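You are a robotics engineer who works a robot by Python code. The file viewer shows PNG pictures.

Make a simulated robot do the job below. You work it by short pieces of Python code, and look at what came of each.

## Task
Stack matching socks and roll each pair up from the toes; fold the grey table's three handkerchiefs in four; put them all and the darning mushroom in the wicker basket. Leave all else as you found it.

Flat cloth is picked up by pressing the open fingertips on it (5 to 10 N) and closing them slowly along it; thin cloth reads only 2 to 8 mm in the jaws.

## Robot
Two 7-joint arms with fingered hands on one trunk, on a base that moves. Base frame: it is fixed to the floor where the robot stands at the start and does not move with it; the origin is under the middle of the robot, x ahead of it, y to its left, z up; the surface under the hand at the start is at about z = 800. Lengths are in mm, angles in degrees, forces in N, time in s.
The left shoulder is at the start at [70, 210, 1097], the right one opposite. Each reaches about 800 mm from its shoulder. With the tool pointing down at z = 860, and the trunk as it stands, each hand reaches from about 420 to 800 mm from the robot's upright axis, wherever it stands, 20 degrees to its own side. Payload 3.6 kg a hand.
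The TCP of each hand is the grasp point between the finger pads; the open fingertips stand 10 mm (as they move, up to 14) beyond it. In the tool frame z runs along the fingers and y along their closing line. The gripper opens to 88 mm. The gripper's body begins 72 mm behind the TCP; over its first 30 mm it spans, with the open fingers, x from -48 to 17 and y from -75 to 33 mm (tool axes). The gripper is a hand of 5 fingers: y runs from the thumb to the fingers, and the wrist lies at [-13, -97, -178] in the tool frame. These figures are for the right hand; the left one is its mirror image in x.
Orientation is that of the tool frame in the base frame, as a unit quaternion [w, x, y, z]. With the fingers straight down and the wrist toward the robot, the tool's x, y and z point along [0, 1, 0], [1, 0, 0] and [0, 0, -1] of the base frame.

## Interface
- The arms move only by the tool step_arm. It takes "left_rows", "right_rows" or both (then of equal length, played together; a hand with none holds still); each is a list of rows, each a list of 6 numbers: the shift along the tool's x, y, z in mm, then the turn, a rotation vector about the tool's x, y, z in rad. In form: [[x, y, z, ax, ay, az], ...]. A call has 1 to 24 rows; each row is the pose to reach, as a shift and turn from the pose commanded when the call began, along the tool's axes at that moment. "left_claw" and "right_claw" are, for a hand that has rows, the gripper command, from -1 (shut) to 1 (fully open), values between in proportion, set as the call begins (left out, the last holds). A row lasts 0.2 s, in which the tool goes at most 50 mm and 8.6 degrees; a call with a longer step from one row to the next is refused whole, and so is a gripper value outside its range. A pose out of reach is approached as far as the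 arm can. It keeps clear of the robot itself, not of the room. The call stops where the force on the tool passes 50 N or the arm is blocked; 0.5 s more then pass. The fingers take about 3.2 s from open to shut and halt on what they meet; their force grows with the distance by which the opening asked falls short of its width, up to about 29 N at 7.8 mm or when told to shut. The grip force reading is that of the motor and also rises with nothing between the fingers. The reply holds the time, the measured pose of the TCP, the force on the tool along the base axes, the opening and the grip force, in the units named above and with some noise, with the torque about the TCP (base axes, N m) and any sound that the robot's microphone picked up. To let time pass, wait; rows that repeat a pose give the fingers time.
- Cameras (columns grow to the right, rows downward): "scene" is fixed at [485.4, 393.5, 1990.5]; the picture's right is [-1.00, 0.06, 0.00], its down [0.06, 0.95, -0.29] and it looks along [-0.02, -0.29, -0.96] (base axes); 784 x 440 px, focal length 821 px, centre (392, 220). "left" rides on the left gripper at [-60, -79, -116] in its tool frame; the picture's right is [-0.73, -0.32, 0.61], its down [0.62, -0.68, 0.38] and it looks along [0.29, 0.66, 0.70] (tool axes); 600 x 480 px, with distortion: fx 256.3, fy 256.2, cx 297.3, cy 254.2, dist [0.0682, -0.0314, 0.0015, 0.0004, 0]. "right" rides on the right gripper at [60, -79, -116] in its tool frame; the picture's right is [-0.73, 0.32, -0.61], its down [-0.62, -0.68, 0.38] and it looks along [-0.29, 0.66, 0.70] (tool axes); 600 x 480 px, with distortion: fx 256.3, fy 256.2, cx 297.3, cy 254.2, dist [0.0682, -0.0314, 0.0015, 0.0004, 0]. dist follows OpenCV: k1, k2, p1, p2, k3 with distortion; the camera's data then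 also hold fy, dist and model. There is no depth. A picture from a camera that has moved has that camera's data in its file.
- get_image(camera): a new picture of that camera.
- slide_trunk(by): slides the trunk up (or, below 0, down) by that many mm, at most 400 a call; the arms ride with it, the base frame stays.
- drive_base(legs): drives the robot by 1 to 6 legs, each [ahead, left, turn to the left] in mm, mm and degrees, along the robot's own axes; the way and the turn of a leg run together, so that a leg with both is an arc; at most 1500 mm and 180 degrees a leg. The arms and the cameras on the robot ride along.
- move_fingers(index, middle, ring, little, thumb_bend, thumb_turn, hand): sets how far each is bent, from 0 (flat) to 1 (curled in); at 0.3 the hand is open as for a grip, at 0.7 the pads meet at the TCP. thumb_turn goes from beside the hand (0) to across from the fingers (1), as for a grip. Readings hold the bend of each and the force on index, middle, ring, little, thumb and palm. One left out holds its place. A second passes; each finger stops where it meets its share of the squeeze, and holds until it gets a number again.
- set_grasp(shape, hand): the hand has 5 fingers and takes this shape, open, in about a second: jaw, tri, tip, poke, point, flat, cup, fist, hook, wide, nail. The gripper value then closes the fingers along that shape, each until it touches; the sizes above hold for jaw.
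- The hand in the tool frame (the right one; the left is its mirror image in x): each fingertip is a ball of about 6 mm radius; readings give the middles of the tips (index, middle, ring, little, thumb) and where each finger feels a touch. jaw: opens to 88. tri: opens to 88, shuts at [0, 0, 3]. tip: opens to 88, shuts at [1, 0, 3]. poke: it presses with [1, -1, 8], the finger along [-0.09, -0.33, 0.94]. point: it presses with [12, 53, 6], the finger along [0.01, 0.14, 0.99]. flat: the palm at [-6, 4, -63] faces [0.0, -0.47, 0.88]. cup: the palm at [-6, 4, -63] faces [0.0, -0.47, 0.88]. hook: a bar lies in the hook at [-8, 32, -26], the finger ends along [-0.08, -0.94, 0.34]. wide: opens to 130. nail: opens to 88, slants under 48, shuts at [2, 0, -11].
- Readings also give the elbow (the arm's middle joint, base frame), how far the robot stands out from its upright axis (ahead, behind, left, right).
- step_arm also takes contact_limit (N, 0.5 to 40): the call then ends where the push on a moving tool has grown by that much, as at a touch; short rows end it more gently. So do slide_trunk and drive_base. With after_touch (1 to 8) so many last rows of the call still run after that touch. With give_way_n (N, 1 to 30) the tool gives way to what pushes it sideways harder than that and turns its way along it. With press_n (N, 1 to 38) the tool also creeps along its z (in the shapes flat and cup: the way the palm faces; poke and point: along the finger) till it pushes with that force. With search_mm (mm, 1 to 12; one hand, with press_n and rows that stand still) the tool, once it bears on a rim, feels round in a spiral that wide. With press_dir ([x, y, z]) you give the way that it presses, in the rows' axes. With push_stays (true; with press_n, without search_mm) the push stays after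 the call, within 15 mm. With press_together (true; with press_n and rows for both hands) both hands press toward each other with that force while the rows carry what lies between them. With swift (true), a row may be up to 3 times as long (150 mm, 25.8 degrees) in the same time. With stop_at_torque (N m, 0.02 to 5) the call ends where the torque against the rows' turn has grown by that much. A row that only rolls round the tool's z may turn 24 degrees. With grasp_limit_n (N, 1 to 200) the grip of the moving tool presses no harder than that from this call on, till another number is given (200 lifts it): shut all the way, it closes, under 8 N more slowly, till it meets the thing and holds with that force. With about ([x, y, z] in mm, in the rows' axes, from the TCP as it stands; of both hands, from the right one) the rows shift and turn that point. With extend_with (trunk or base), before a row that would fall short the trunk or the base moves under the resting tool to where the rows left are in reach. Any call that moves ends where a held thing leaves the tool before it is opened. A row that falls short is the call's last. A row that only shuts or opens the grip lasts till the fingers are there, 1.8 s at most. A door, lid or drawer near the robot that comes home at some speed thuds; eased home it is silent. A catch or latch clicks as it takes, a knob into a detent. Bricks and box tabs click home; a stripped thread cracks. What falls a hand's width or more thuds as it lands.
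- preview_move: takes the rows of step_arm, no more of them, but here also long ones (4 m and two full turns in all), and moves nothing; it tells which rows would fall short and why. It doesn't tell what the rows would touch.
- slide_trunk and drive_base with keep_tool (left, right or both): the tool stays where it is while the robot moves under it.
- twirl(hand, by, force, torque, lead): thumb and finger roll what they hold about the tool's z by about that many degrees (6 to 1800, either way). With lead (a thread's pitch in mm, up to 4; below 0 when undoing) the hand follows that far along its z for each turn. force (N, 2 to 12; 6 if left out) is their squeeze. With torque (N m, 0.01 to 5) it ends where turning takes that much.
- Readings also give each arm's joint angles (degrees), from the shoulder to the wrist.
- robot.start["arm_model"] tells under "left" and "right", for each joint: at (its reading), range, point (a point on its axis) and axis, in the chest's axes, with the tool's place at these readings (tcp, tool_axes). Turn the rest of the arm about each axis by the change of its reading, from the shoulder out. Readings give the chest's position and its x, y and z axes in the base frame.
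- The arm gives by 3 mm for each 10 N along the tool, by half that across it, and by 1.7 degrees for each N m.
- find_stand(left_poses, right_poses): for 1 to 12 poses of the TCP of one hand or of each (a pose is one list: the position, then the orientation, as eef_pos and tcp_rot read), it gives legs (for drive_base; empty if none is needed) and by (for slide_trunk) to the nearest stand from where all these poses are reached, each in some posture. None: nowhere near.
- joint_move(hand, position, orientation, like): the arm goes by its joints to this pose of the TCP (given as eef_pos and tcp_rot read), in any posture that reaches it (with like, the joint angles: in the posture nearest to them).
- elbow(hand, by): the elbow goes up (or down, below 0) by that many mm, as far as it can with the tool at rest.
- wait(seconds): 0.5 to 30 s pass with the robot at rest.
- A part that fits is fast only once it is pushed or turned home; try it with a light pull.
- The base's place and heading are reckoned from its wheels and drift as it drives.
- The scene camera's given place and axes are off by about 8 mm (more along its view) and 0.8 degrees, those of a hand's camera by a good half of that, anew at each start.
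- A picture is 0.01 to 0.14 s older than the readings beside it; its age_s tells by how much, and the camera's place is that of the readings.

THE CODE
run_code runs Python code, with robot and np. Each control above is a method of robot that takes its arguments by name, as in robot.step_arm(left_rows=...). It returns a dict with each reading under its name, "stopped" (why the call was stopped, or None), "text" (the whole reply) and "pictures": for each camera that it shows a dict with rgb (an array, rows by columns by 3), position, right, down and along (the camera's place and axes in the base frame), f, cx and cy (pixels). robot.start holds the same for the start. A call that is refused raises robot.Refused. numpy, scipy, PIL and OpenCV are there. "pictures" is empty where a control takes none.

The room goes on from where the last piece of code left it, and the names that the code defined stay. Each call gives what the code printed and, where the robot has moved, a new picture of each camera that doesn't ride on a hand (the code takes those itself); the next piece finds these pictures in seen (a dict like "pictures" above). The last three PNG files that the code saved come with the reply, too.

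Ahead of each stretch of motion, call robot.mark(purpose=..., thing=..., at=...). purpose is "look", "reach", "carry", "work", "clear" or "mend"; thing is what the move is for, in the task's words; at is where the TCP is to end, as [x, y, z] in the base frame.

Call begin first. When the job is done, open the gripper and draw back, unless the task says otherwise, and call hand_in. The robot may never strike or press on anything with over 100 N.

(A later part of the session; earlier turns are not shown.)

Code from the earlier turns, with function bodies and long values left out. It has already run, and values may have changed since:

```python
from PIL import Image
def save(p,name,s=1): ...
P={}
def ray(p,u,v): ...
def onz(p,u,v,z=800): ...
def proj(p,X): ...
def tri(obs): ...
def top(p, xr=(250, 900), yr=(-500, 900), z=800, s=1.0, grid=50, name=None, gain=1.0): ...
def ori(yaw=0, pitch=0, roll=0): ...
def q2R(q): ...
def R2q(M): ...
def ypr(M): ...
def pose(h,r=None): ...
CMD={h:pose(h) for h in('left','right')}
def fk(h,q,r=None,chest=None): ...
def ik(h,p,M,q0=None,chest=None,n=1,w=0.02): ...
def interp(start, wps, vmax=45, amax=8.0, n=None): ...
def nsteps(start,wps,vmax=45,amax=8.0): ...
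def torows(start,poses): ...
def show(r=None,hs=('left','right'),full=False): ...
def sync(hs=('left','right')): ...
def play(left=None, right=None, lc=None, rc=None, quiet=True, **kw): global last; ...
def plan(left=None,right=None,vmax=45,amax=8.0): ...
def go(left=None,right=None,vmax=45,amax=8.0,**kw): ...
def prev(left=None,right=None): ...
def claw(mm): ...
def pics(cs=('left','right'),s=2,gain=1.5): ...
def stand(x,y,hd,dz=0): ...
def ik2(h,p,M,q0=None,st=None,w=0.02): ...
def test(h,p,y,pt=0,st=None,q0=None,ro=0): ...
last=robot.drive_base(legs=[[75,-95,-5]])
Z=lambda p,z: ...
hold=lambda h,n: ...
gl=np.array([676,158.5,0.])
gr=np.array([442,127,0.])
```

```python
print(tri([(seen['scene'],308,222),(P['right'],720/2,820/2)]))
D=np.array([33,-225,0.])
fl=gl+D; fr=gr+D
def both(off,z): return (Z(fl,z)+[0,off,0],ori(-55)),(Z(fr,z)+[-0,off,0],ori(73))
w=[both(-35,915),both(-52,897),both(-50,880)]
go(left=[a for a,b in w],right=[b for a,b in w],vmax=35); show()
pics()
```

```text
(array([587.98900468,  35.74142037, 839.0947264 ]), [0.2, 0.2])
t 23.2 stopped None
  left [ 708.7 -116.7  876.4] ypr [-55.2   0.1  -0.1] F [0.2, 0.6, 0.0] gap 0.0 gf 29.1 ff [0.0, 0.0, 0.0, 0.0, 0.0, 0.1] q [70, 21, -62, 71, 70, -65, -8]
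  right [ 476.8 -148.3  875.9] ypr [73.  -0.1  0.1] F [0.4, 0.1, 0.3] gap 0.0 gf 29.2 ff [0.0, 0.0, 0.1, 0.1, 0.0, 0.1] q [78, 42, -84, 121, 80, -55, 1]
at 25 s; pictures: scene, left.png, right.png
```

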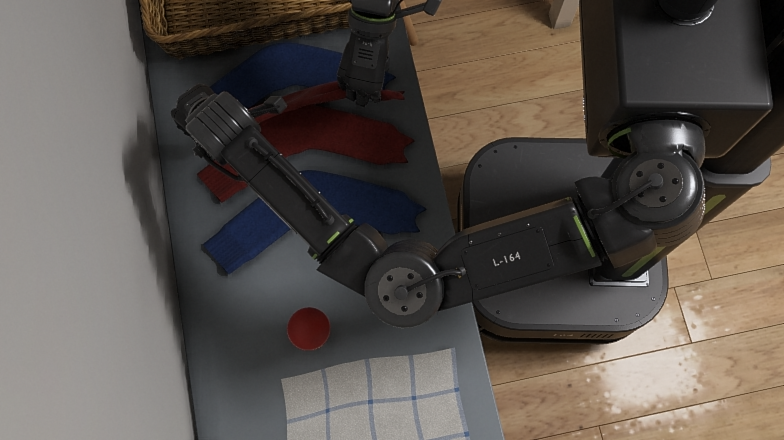

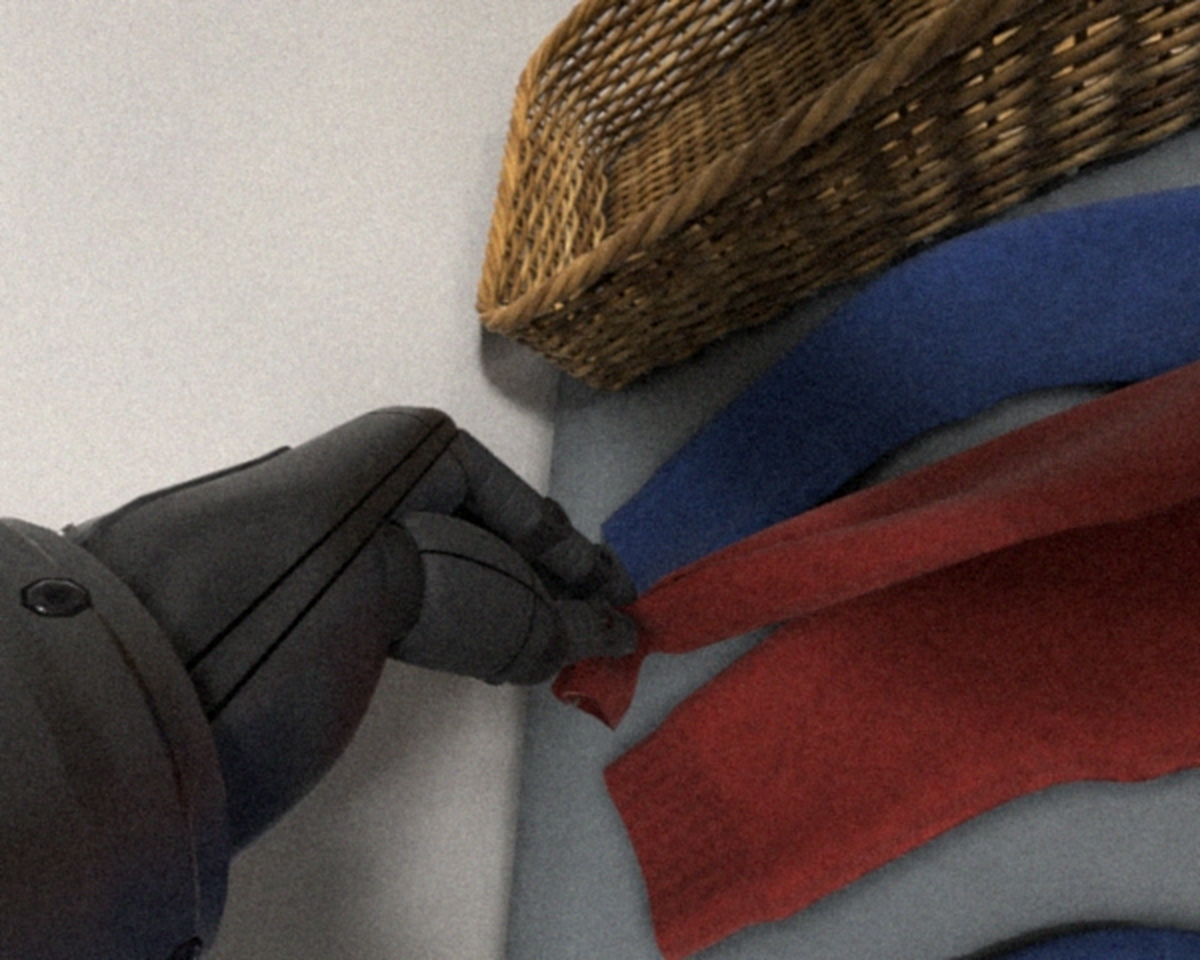

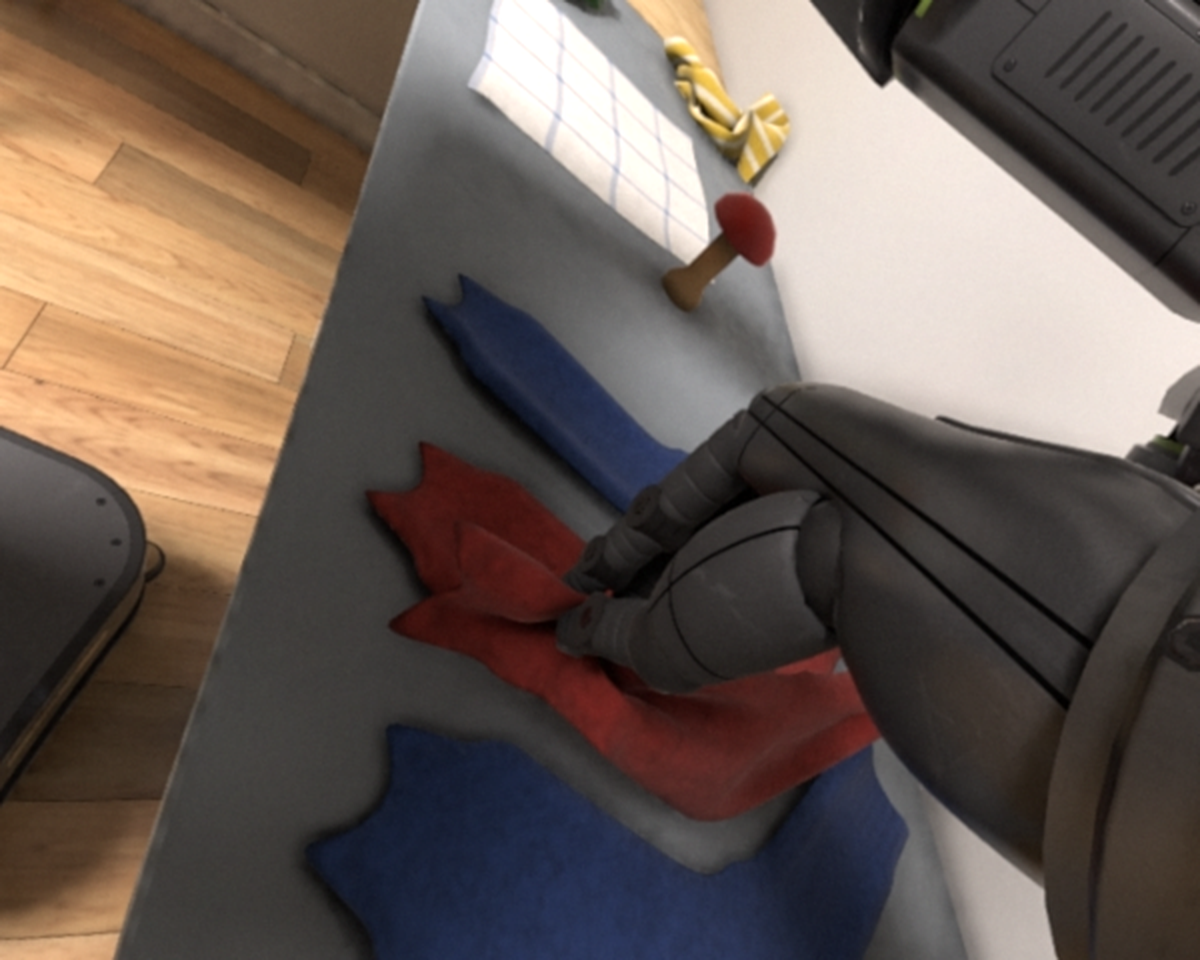

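```python
_play0=play
def play(left=None,right=None,**kw):
    r=_play0(left,right,**kw)
    for h,s in(('left',left),('right',right)):
        if s:
            p,M=pose(h); F=np.array(r[h+'_force'])
            if np.linalg.norm(F)>2.5: p=p-0.5*F*np.array([.5,.5,1])
            CMD[h]=(p,M)
    return r
sync()
w=[both(-32,864),both(-14,846),both(-2,828),both(0,820)]
go(left=[a for a,b in w],right=[b for a,b in w],vmax=14); show()
pics()
```

```text
t 30.5 stopped None
  left [709.1 -66.6 820.3] ypr [-55.2   0.1  -0.1] F [-0.5, 0.7, 0.1] gap 0.0 gf 29.0 ff [0.1, 0.1, 0.1, 0.1, 0.0, 0.0] q [64, 27, -63, 72, 72, -60, -14]
  right [474.1 -97.5 820.6] ypr [73.  -0.1  0.1] F [0.4, -0.1, -0.2] gap 0.0 gf 28.5 ff [0.0, 0.0, 0.0, 0.1, 0.1, 0.1] q [73, 32, -90, 116, 68, -52, 8]
at 32 s; pictures: scene, left.png, right.png
```

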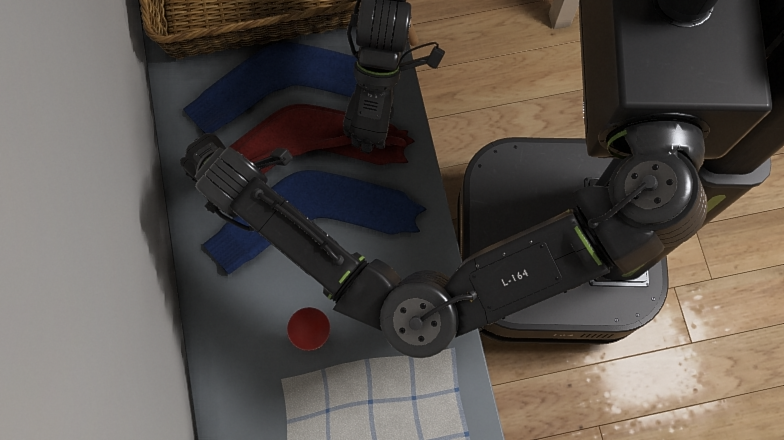

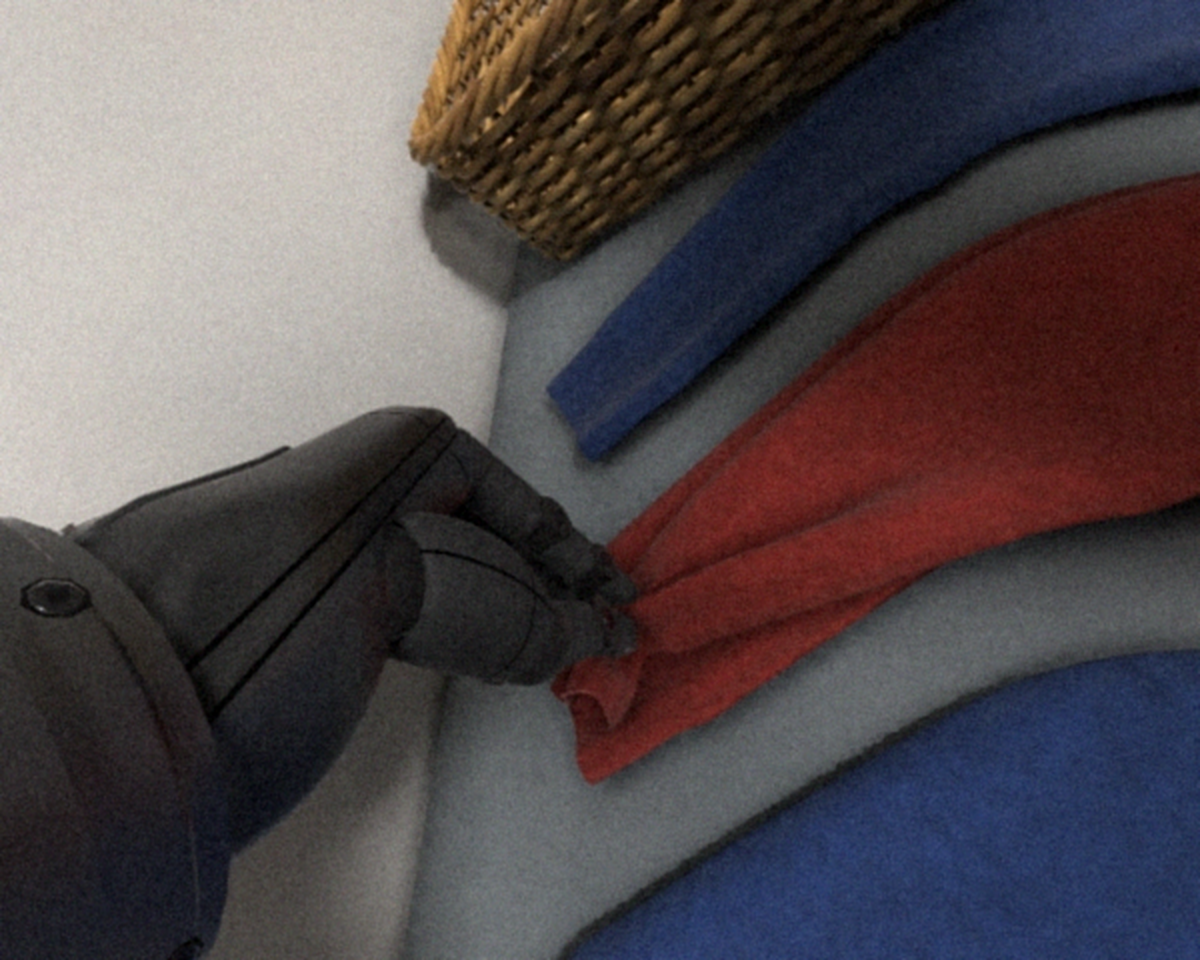

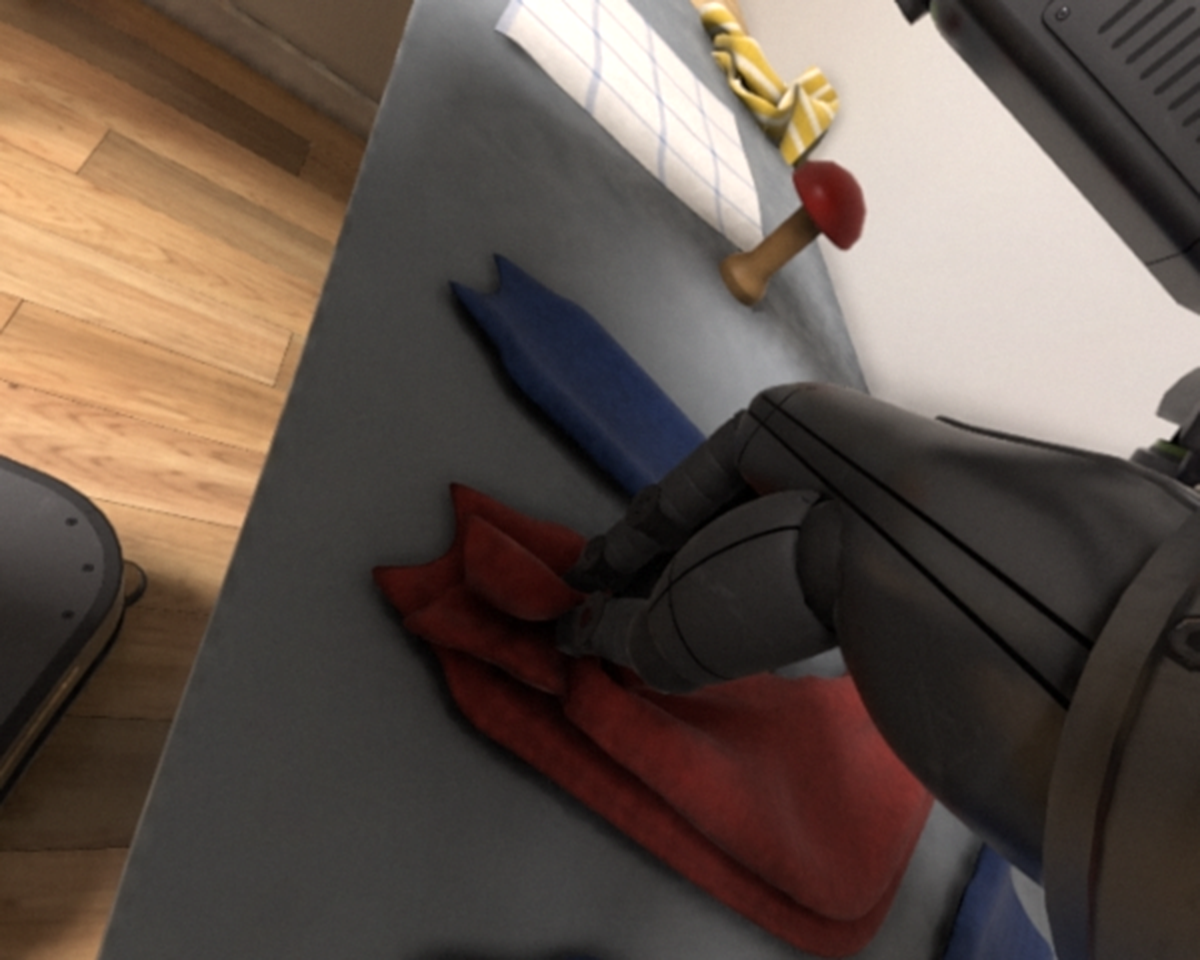

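```python
fl=fl+[-4,0,0]; fr=fr+[-5,-2,0]
w=[both(0,818)]
go(left=[a for a,b in w],right=[b for a,b in w])
robot.mark(purpose='clear',thing='red sock',at=[705,-67,870])
play(hold('left',7),hold('right',7),lc=claw(42),rc=claw(42)); show()
go(left=[(Z(fl,850),ori(-55))],right=[(Z(fr,850),ori(73))],vmax=20)
robot.mark(purpose='reach',thing='blue sock',at=[731,-178,811])
bl=np.array([731,-178,0.]); br=np.array([505,-212,0.])
l,r=plan(left=[(Z(bl,865)+[-8,25,0],ori(-55))],right=[(Z(br,870)+[-5,25,0],ori(0))])
print(prev(l,r))
```

```text
t 38.4 stopped None
  left [705.4 -66.3 817.5] ypr [-54.7  -0.2   0.3] F [0.1, 0.8, 0.1] gap 42.9 gf 0.1 ff [0.0, 0.1, 0.0, 0.0, 0.0, 0.0] q [63, 28, -63, 74, 71, -59, -13]
  right [470.6 -99.4 817.7] ypr [73.  -0.1  0.1] F [0.0, -0.1, 0.2] gap 42.2 gf 0.0 ff [0.1, 0.0, 0.0, 0.0, 0.0, 0.0] q [72, 33, -90, 117, 67, -52, 8]
every row is in reach
left fingertips at the last pose, as now bent (base frame): [[734.0, -178.0, 862.0], [746.0, -170.0, 862.0], [757.0, -162.0, 865.0], [769.0, -156.0, 875.0], [707.0, -130.0, 863.0]]
right fingertips at the last pose, as now bent (base frame): [[527.0, -182.0, 867.0], [527.0, -196.0, 867.0], [528.0, -210.0, 869.0], [529.0, -223.0, 879.0], [472.0, -188.0, 868.0]]
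at 39 s; pictures: scene
```

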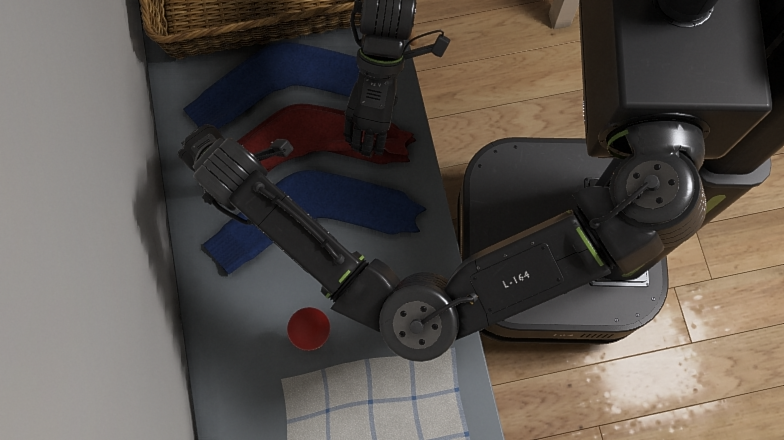

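```python
br=np.array([492,-203,0.])
go(left=[(Z(bl,862)+[-6,20,0],ori(-55)),(Z(bl,840),ori(-55))],right=[(Z(br,866)+[-5,20,0],ori(14)),(Z(br,840),ori(8))],lc=claw(38),rc=claw(30)); show()
pics()
c=top(P['left'],xr=(350,850),yr=(-400,300),s=1,gain=1.5,z=805); d=top(P['right'],xr=(350,850),yr=(-400,300),s=1,gain=1.5,z=805)
Image.fromarray(np.hstack([c,d])).save('m.png')
```

```text
t 41.8 stopped None
  left [ 730.9 -178.5  840.7] ypr [-54.7   0.    0. ] F [0.5, 0.4, 0.2] gap 38.0 gf 0.2 ff [0.0, 0.0, 0.0, 0.0, 0.1, 0.0] q [71, 7, -64, 52, 68, -59, -13]
  right [ 492.2 -203.6  839.6] ypr [8.4 0.2 0. ] F [-0.3, -0.1, 0.3] gap 31.5 gf 0.1 ff [0.1, 0.1, 0.0, 0.0, 0.0, 0.0] q [84, 42, -101, 132, 39, -77, 86]
at 42 s; pictures: scene, left.png, right.png, m.png
```

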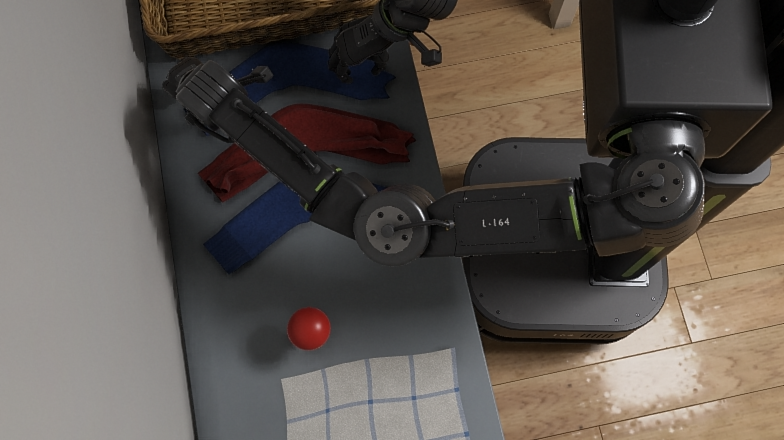

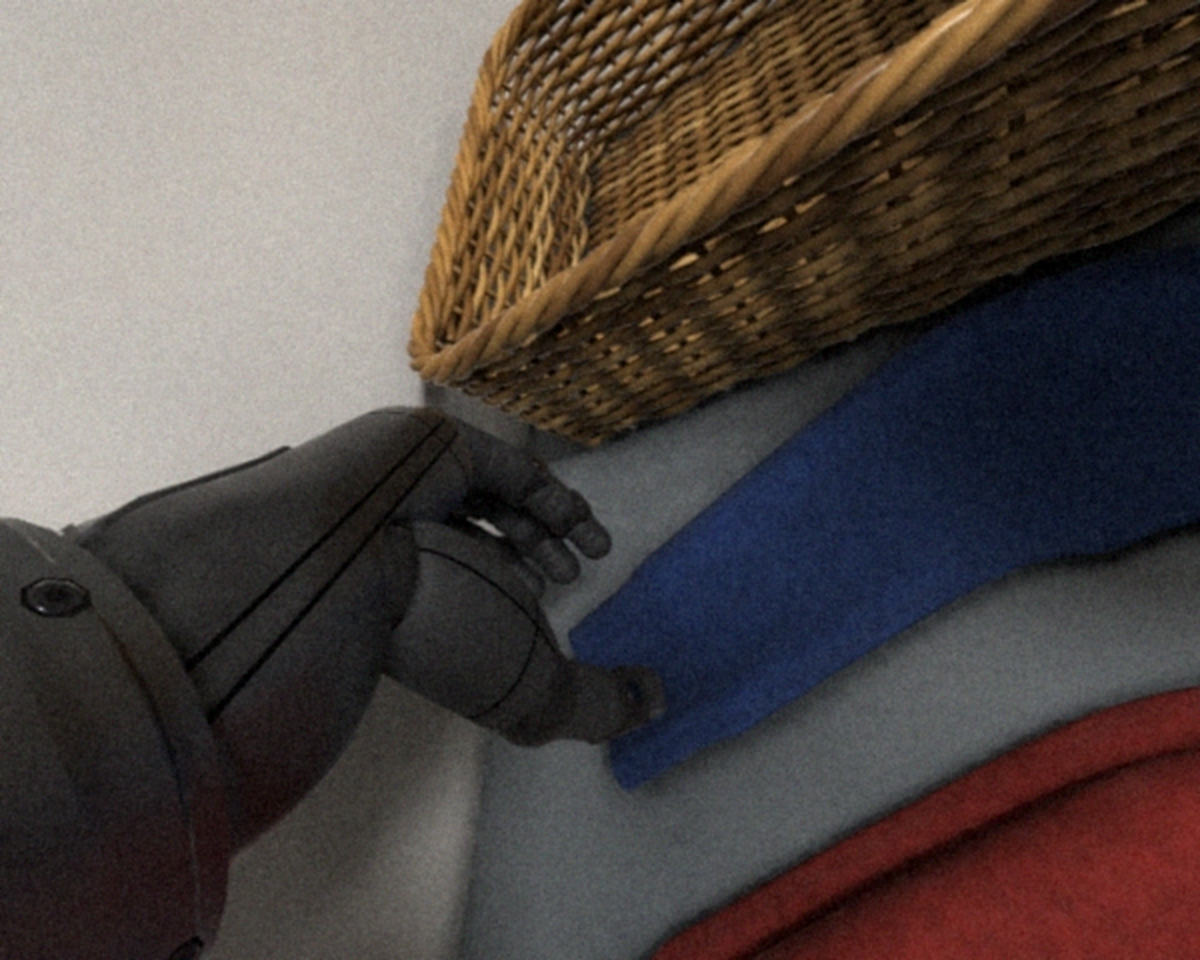

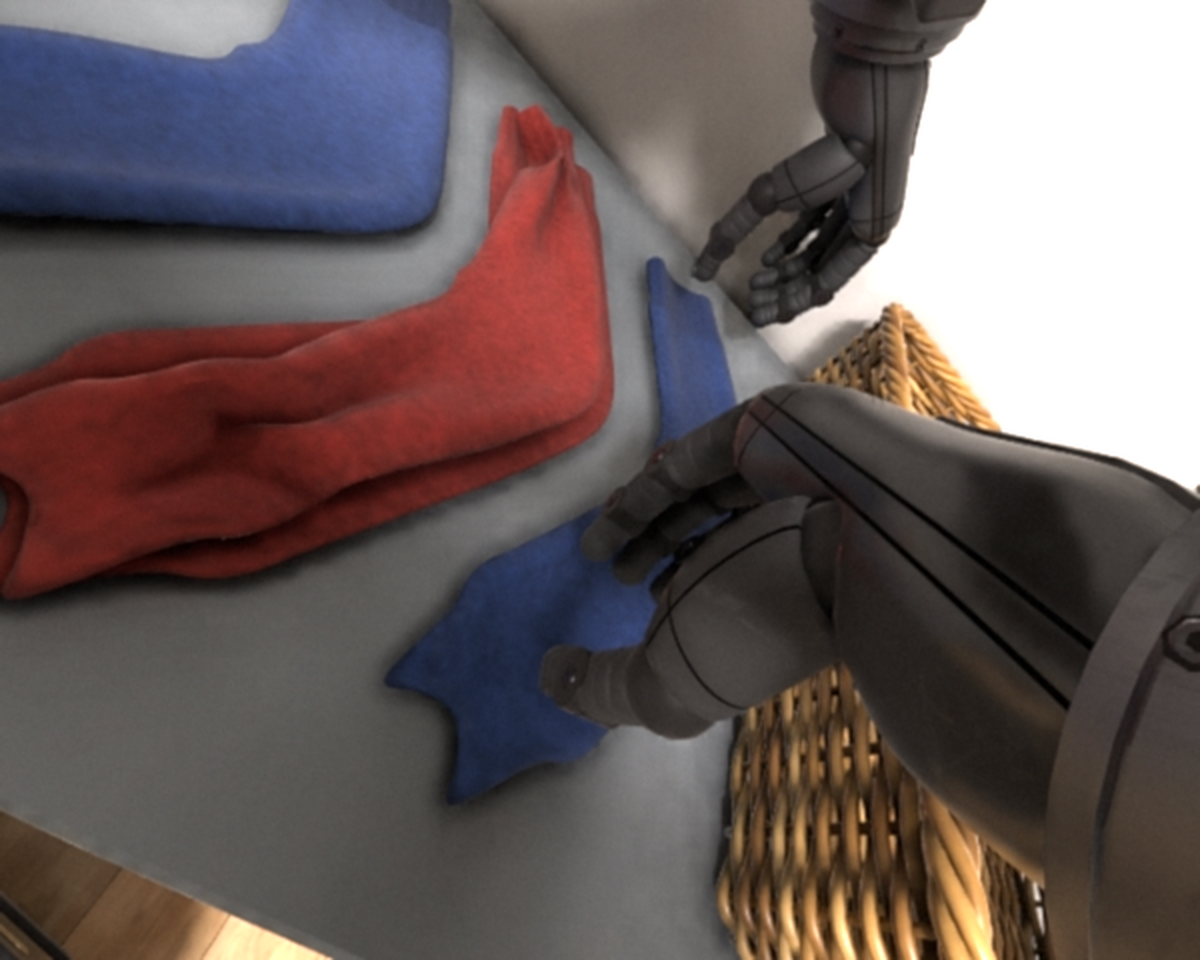

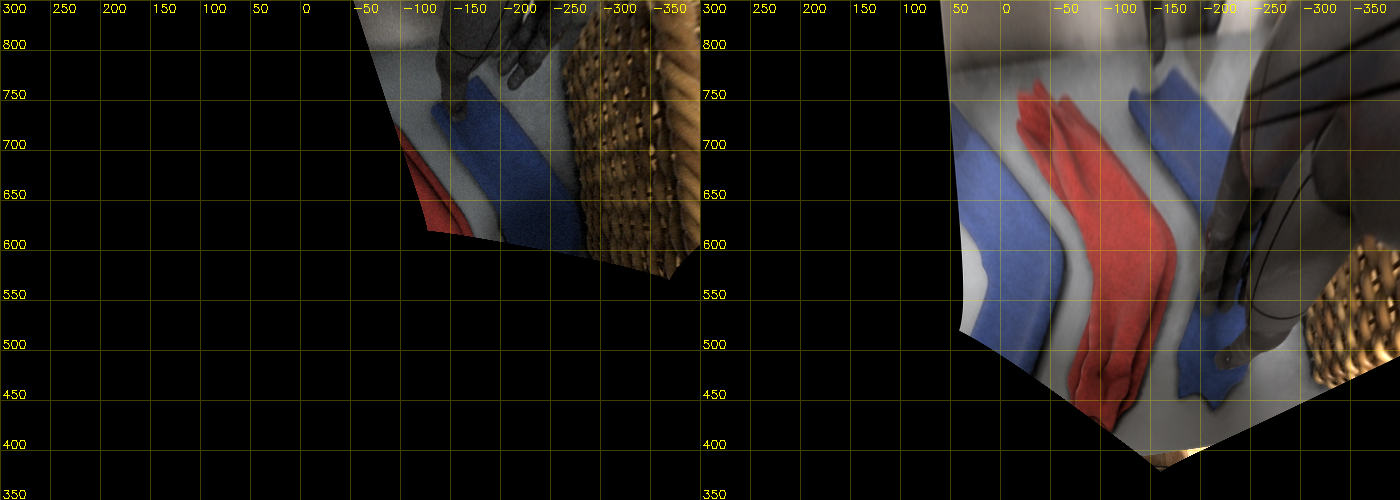

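```python
def pinch(hs,n=6,f=6):
    a={h:hold(h,3) for h in hs}
    play(a.get('left'),a.get('right'),press_n=f)
    for k in range(3):
        low=[h for h in hs if last[h+'_force'][2]<f-2.5]
        if not low: break
        a={h:hold(h,3) for h in hs}
        play(a.get('left'),a.get('right'),press_n=f)
    show(hs=hs)
    a={h:hold(h,n) for h in hs}
    play(a.get('left'),a.get('right'),lc=-1 if 'left' in hs else None,rc=-1 if 'right' in hs else None,press_n=f)
    show(hs=hs)
bl=np.array([730,-175,0.]); br=np.array([488,-200,0.])
go(left=[(Z(bl,811),ori(-55))],right=[(Z(br,811),ori(8))],vmax=10,lc=claw(28),rc=claw(26))
pinch(('left','right'))
robot.mark(purpose='carry',thing='blue sock',at=[697,49,818])
go(left=[(Z(bl,850)+[0,12,0],ori(-55)),(Z(bl,915)+[-5,40,0],ori(-55))],right=[(Z(br,850)+[0,12,0],ori(8)),(Z(br,915)+[-5,40,0],ori(8))],vmax=25); show()
pics()
```

```text
t 45.5 stopped None
  left [ 730.4 -175.8  810. ] ypr [-55.3  -0.1   0.1] F [0.9, -0.2, 6.7] gap 17.9 gf 0.4 ff [0.0, 0.0, 0.1, 0.0, 0.0, 0.0] q [68, 6, -64, 49, 68, -56, -16]
  right [ 487.5 -199.7  810.6] ypr [ 7.9 -0.1  0.1] F [0.6, -1.0, 6.6] gap 20.5 gf 0.7 ff [0.0, 0.0, 0.0, 0.0, 0.0, 0.0] q [86, 39, -109, 131, 34, -74, 92]
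t 48.3 stopped None
  left [ 730.  -174.9  810.8] ypr [-55.2  -0.4   0. ] F [0.5, 0.5, 6.4] gap 2.3 gf 28.8 ff [0.0, 0.0, 0.0, 0.1, 0.1, 0.0] q [68, 6, -64, 49, 68, -56, -16]
  right [ 487.7 -198.8  810.5] ypr [ 7.9 -0.1  0.2] F [-0.7, 0.9, 6.9] gap 6.5 gf 28.9 ff [0.0, 0.0, 0.0, 0.1, 0.0, 0.1] q [85, 39, -109, 131, 34, -74, 92]
t 50.1 stopped None
  left [ 725.4 -135.4  915.3] ypr [-55.2  -0.1  -0. ] F [-0.5, 1.1, -0.3] gap 1.1 gf 29.1 ff [0.1, 0.1, 0.1, 0.1, 0.0, 0.0] q [75, 16, -61, 63, 71, -68, -10]
  right [ 482.8 -159.6  916. ] ypr [7.9 0.2 0.1] F [0.2, 0.3, -0.5] gap 4.2 gf 28.9 ff [0.0, 0.0, 0.0, 0.0, 0.0, 0.0] q [114, 28, -114, 133, 59, -70, 101]
at 51 s; pictures: scene, left.png, right.png
```

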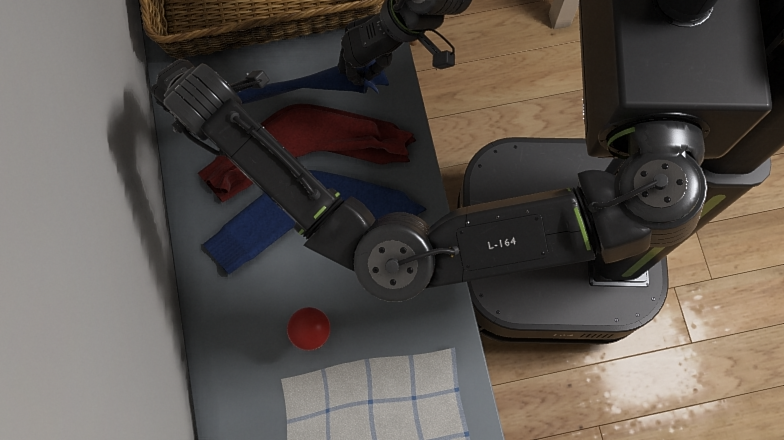

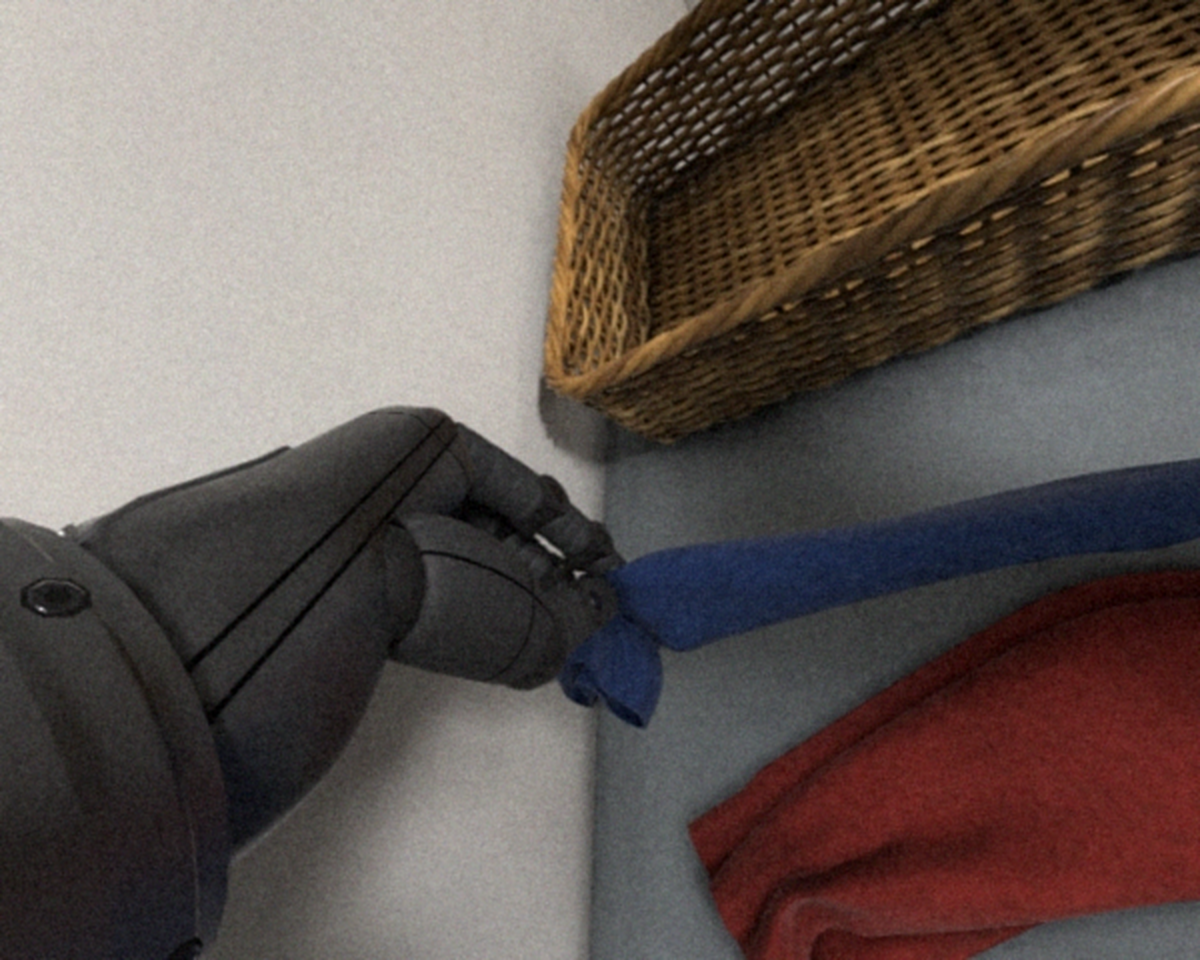

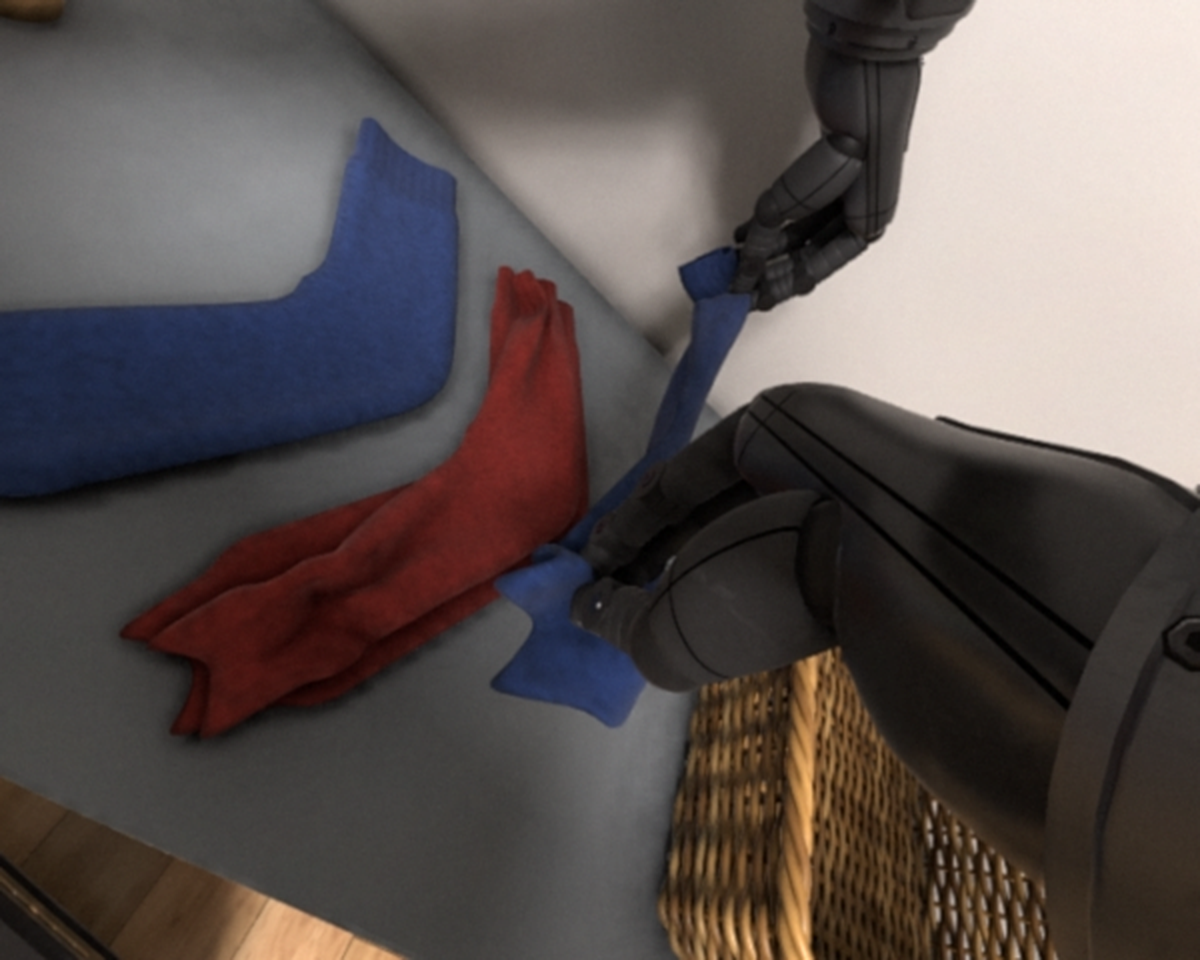

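```python
fl=bl+[-35,224,0]; fr=br+[-37,224,0]
def both(off,z): return (Z(fl,z)+[-off*0.14,off,0],ori(-55)),(Z(fr,z)+[-off*0.14,off,0],ori(8))
w=[both(-90,912),both(-72,892)]
l,r=plan(left=[a for a,b in w],right=[b for a,b in w],vmax=30)
w2=[both(-62,880),both(-40,864),both(-18,846),both(-3,828),both(0,819)]
n=nsteps(w[-1][0],[a for a,b in w2],14)
l+=interp(l[-1],[a for a,b in w2],n=n); r+=interp(r[-1],[b for a,b in w2],n=n)
print(prev(l,r))
play(l,r); show(); pics()
```

```text
every row is in reach
left fingertips at the last pose, as now bent (base frame): [[694.0, 38.0, 816.0], [705.0, 51.0, 818.0], [713.0, 63.0, 820.0], [725.0, 68.0, 830.0], [696.0, 47.0, 822.0]]
right fingertips at the last pose, as now bent (base frame): [[461.0, 28.0, 815.0], [461.0, 17.0, 815.0], [457.0, 0.0, 818.0], [460.0, -12.0, 828.0], [450.0, 24.0, 818.0]]
t 57.6 stopped None
  left [694.4  50.4 820. ] ypr [-54.7   0.3   0.2] F [-1.2, 0.3, 0.6] gap 1.1 gf 28.7 ff [0.1, 0.0, 0.1, 0.1, 0.0, 0.0] q [58, 42, -56, 80, 78, -62, -24]
  right [451.   23.4 818.2] ypr [ 8.3 -0.1 -0.2] F [0.3, -0.3, 0.1] gap 4.2 gf 29.0 ff [0.1, 0.0, 0.1, 0.0, 0.1, 0.0] q [94, -9, -111, 108, 50, -81, 114]
at 59 s; pictures: scene, left.png, right.png
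```

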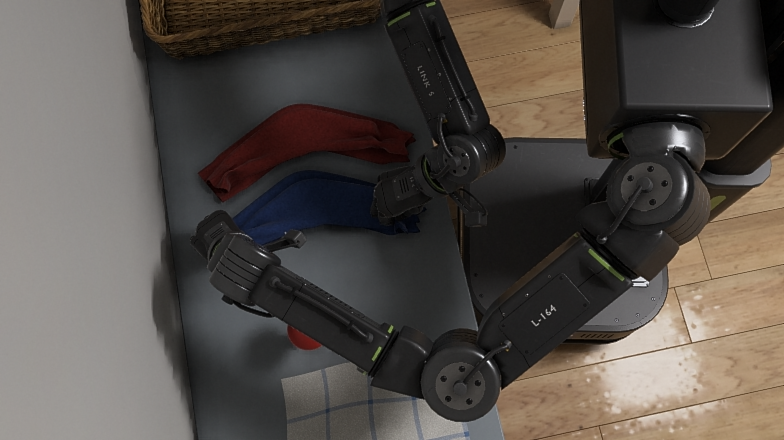

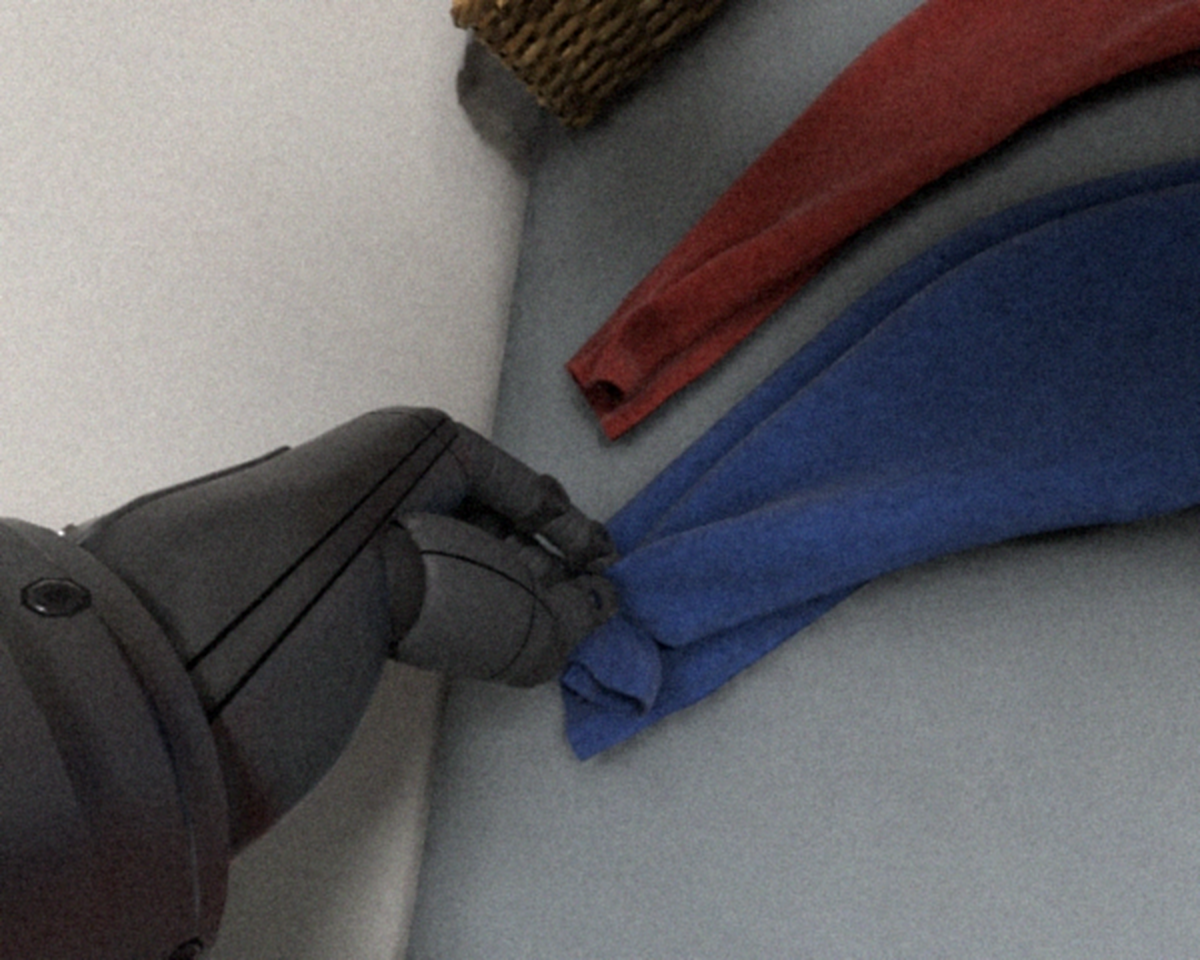

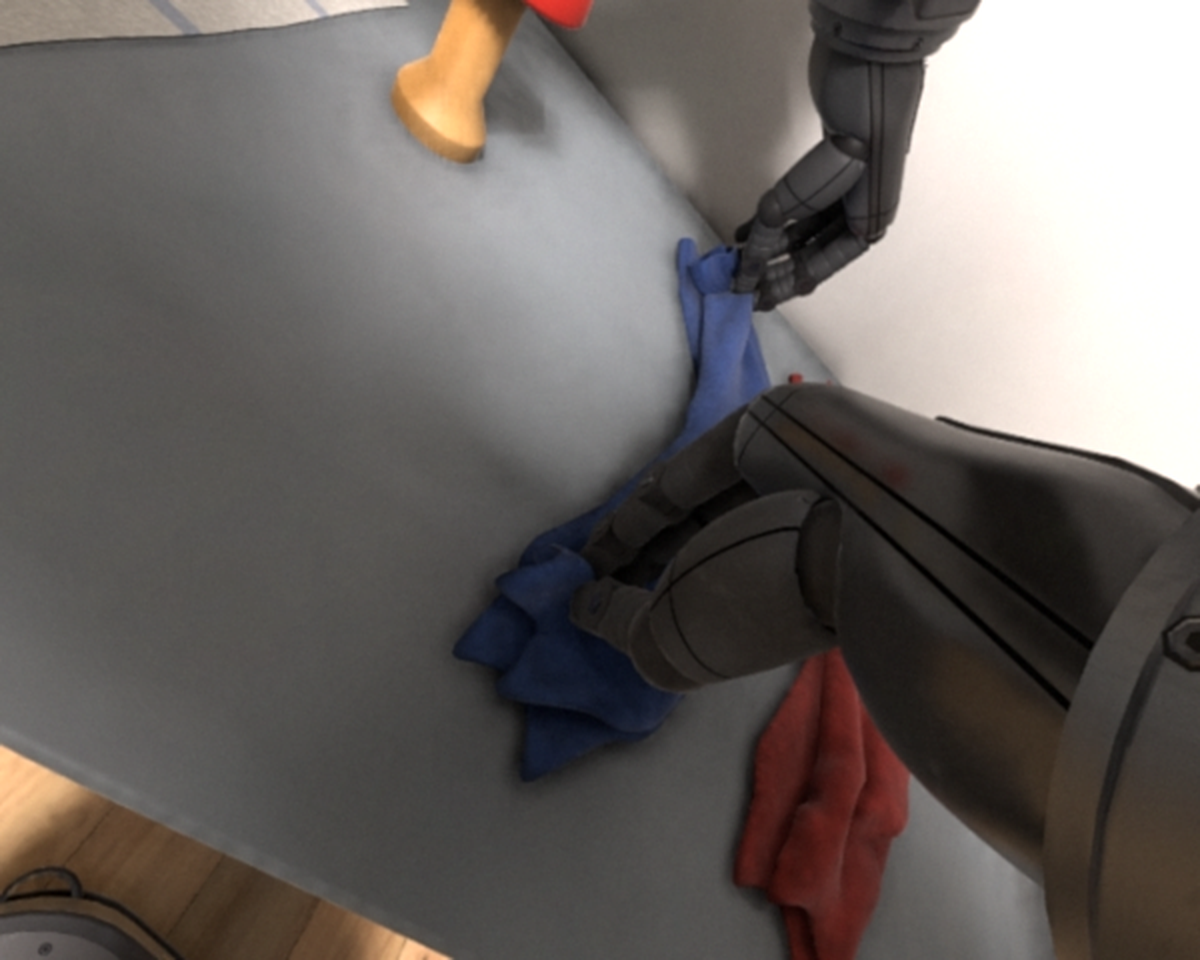

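```python
robot.mark(purpose='clear',thing='blue sock',at=[445,24,865])
play(interp(CMD['left'],[(Z(fl,818),ori(-55))],n=[6]),interp(CMD['right'],[(Z(fr,817)+[-8,0,0],ori(8))],n=[6]),lc=claw(36),rc=claw(34))
go(left=[(Z(fl,860),ori(-55))],right=[(Z(fr,860)+[-8,0,0],ori(8))],vmax=22); show()
pics()
def prange(h,p,yaw,st=None):
    q0,e=ik2(h,np.array(p,float),ori(yaw,15),None,st)
    if e>2: return None
    out=[]
    for sg,lim in((-1,-45),(1,90)):
        q=q0;b=15
        for pt in range(15+sg*10,lim+sg,sg*10):
            q,e=ik2(h,np.array(p,float),ori(yaw,pt),q,st,w=0.005)
            if e>2: break
            b=pt
        out.append(b)
    return out
for nm,st in[('now',None),('up100',stand(69,-98,-5,100)),('dn80',stand(69,-98,-5,-80))]:
    print(nm)
    for p,y in[((450,-90,830),-17),((520,-110,830),-17),((520,-110,830),10),((580,-130,830),20),((440,25,830),-17),((520,0,830),-17),((520,0,830),10)]:
        print('  ',p,y,'L',prange('left',p,y,st),'R',prange('right',p,y,st))
```

```text
t 61.6 stopped None
  left [694.6  48.9 859.7] ypr [-55.3  -0.2  -0.3] F [0.2, 0.1, -0.1] gap 35.0 gf 0.0 ff [0.0, 0.1, 0.0, 0.0, 0.1, 0.0] q [61, 43, -54, 81, 80, -66, -22]
  right [443.   23.7 860.3] ypr [ 7.9  0.2 -0.2] F [0.0, -0.3, -0.4] gap 34.2 gf 0.0 ff [0.1, 0.1, 0.0, 0.0, 0.0, 0.1] q [101, -9, -108, 111, 58, -81, 115]
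now
   (450, -90, 830) -17 L [-5, 75] R [-5, 75]
   (520, -110, 830) -17 L [-15, 55] R [-15, 65]
   (520, -110, 830) 10 L [-15, 65] R [-25, 55]
   (580, -130, 830) 20 L [-25, 65] R [-45, 45]
   (440, 25, 830) -17 L [15, 75] R [5, 75]
   (520, 0, 830) -17 L [-45, 65] R [-5, 55]
   (520, 0, 830) 10 L [-5, 65] R [-25, 45]
up100
   (450, -90, 830) -17 L [-5, 75] R [-5, 75]
   (520, -110, 830) -17 L [-45, 65] R [-15, 65]
   (520, -110, 830) 10 L [-5, 65] R [-15, 55]
   (580, -130, 830) 20 L [-15, 65] R [-45, 45]
   (440, 25, 830) -17 L [-45, 75] R [15, 75]
   (520, 0, 830) -17 L [-45, 65] R [-5, 55]
   (520, 0, 830) 10 L [-5, 75] R [-25, 45]
dn80
   (450, -90, 830) -17 L [5, 65] R [-15, 75]
   (520, -110, 830) -17 L [-25, 55] R [-25, 65]
   (520, -110, 830) 10 L [-25, 65] R [-35, 55]
   (580, -130, 830) 20 L [-25, 55] R [-45, 45]
   (440, 25, 830) -17 L None R [5, 75]
   (520, 0, 830) -17 L [-5, 55] R [-5, 55]
   (520, 0, 830) 10 L [-5, 65] R [-25, 45]
at 62 s; pictures: scene, left.png, right.png
```

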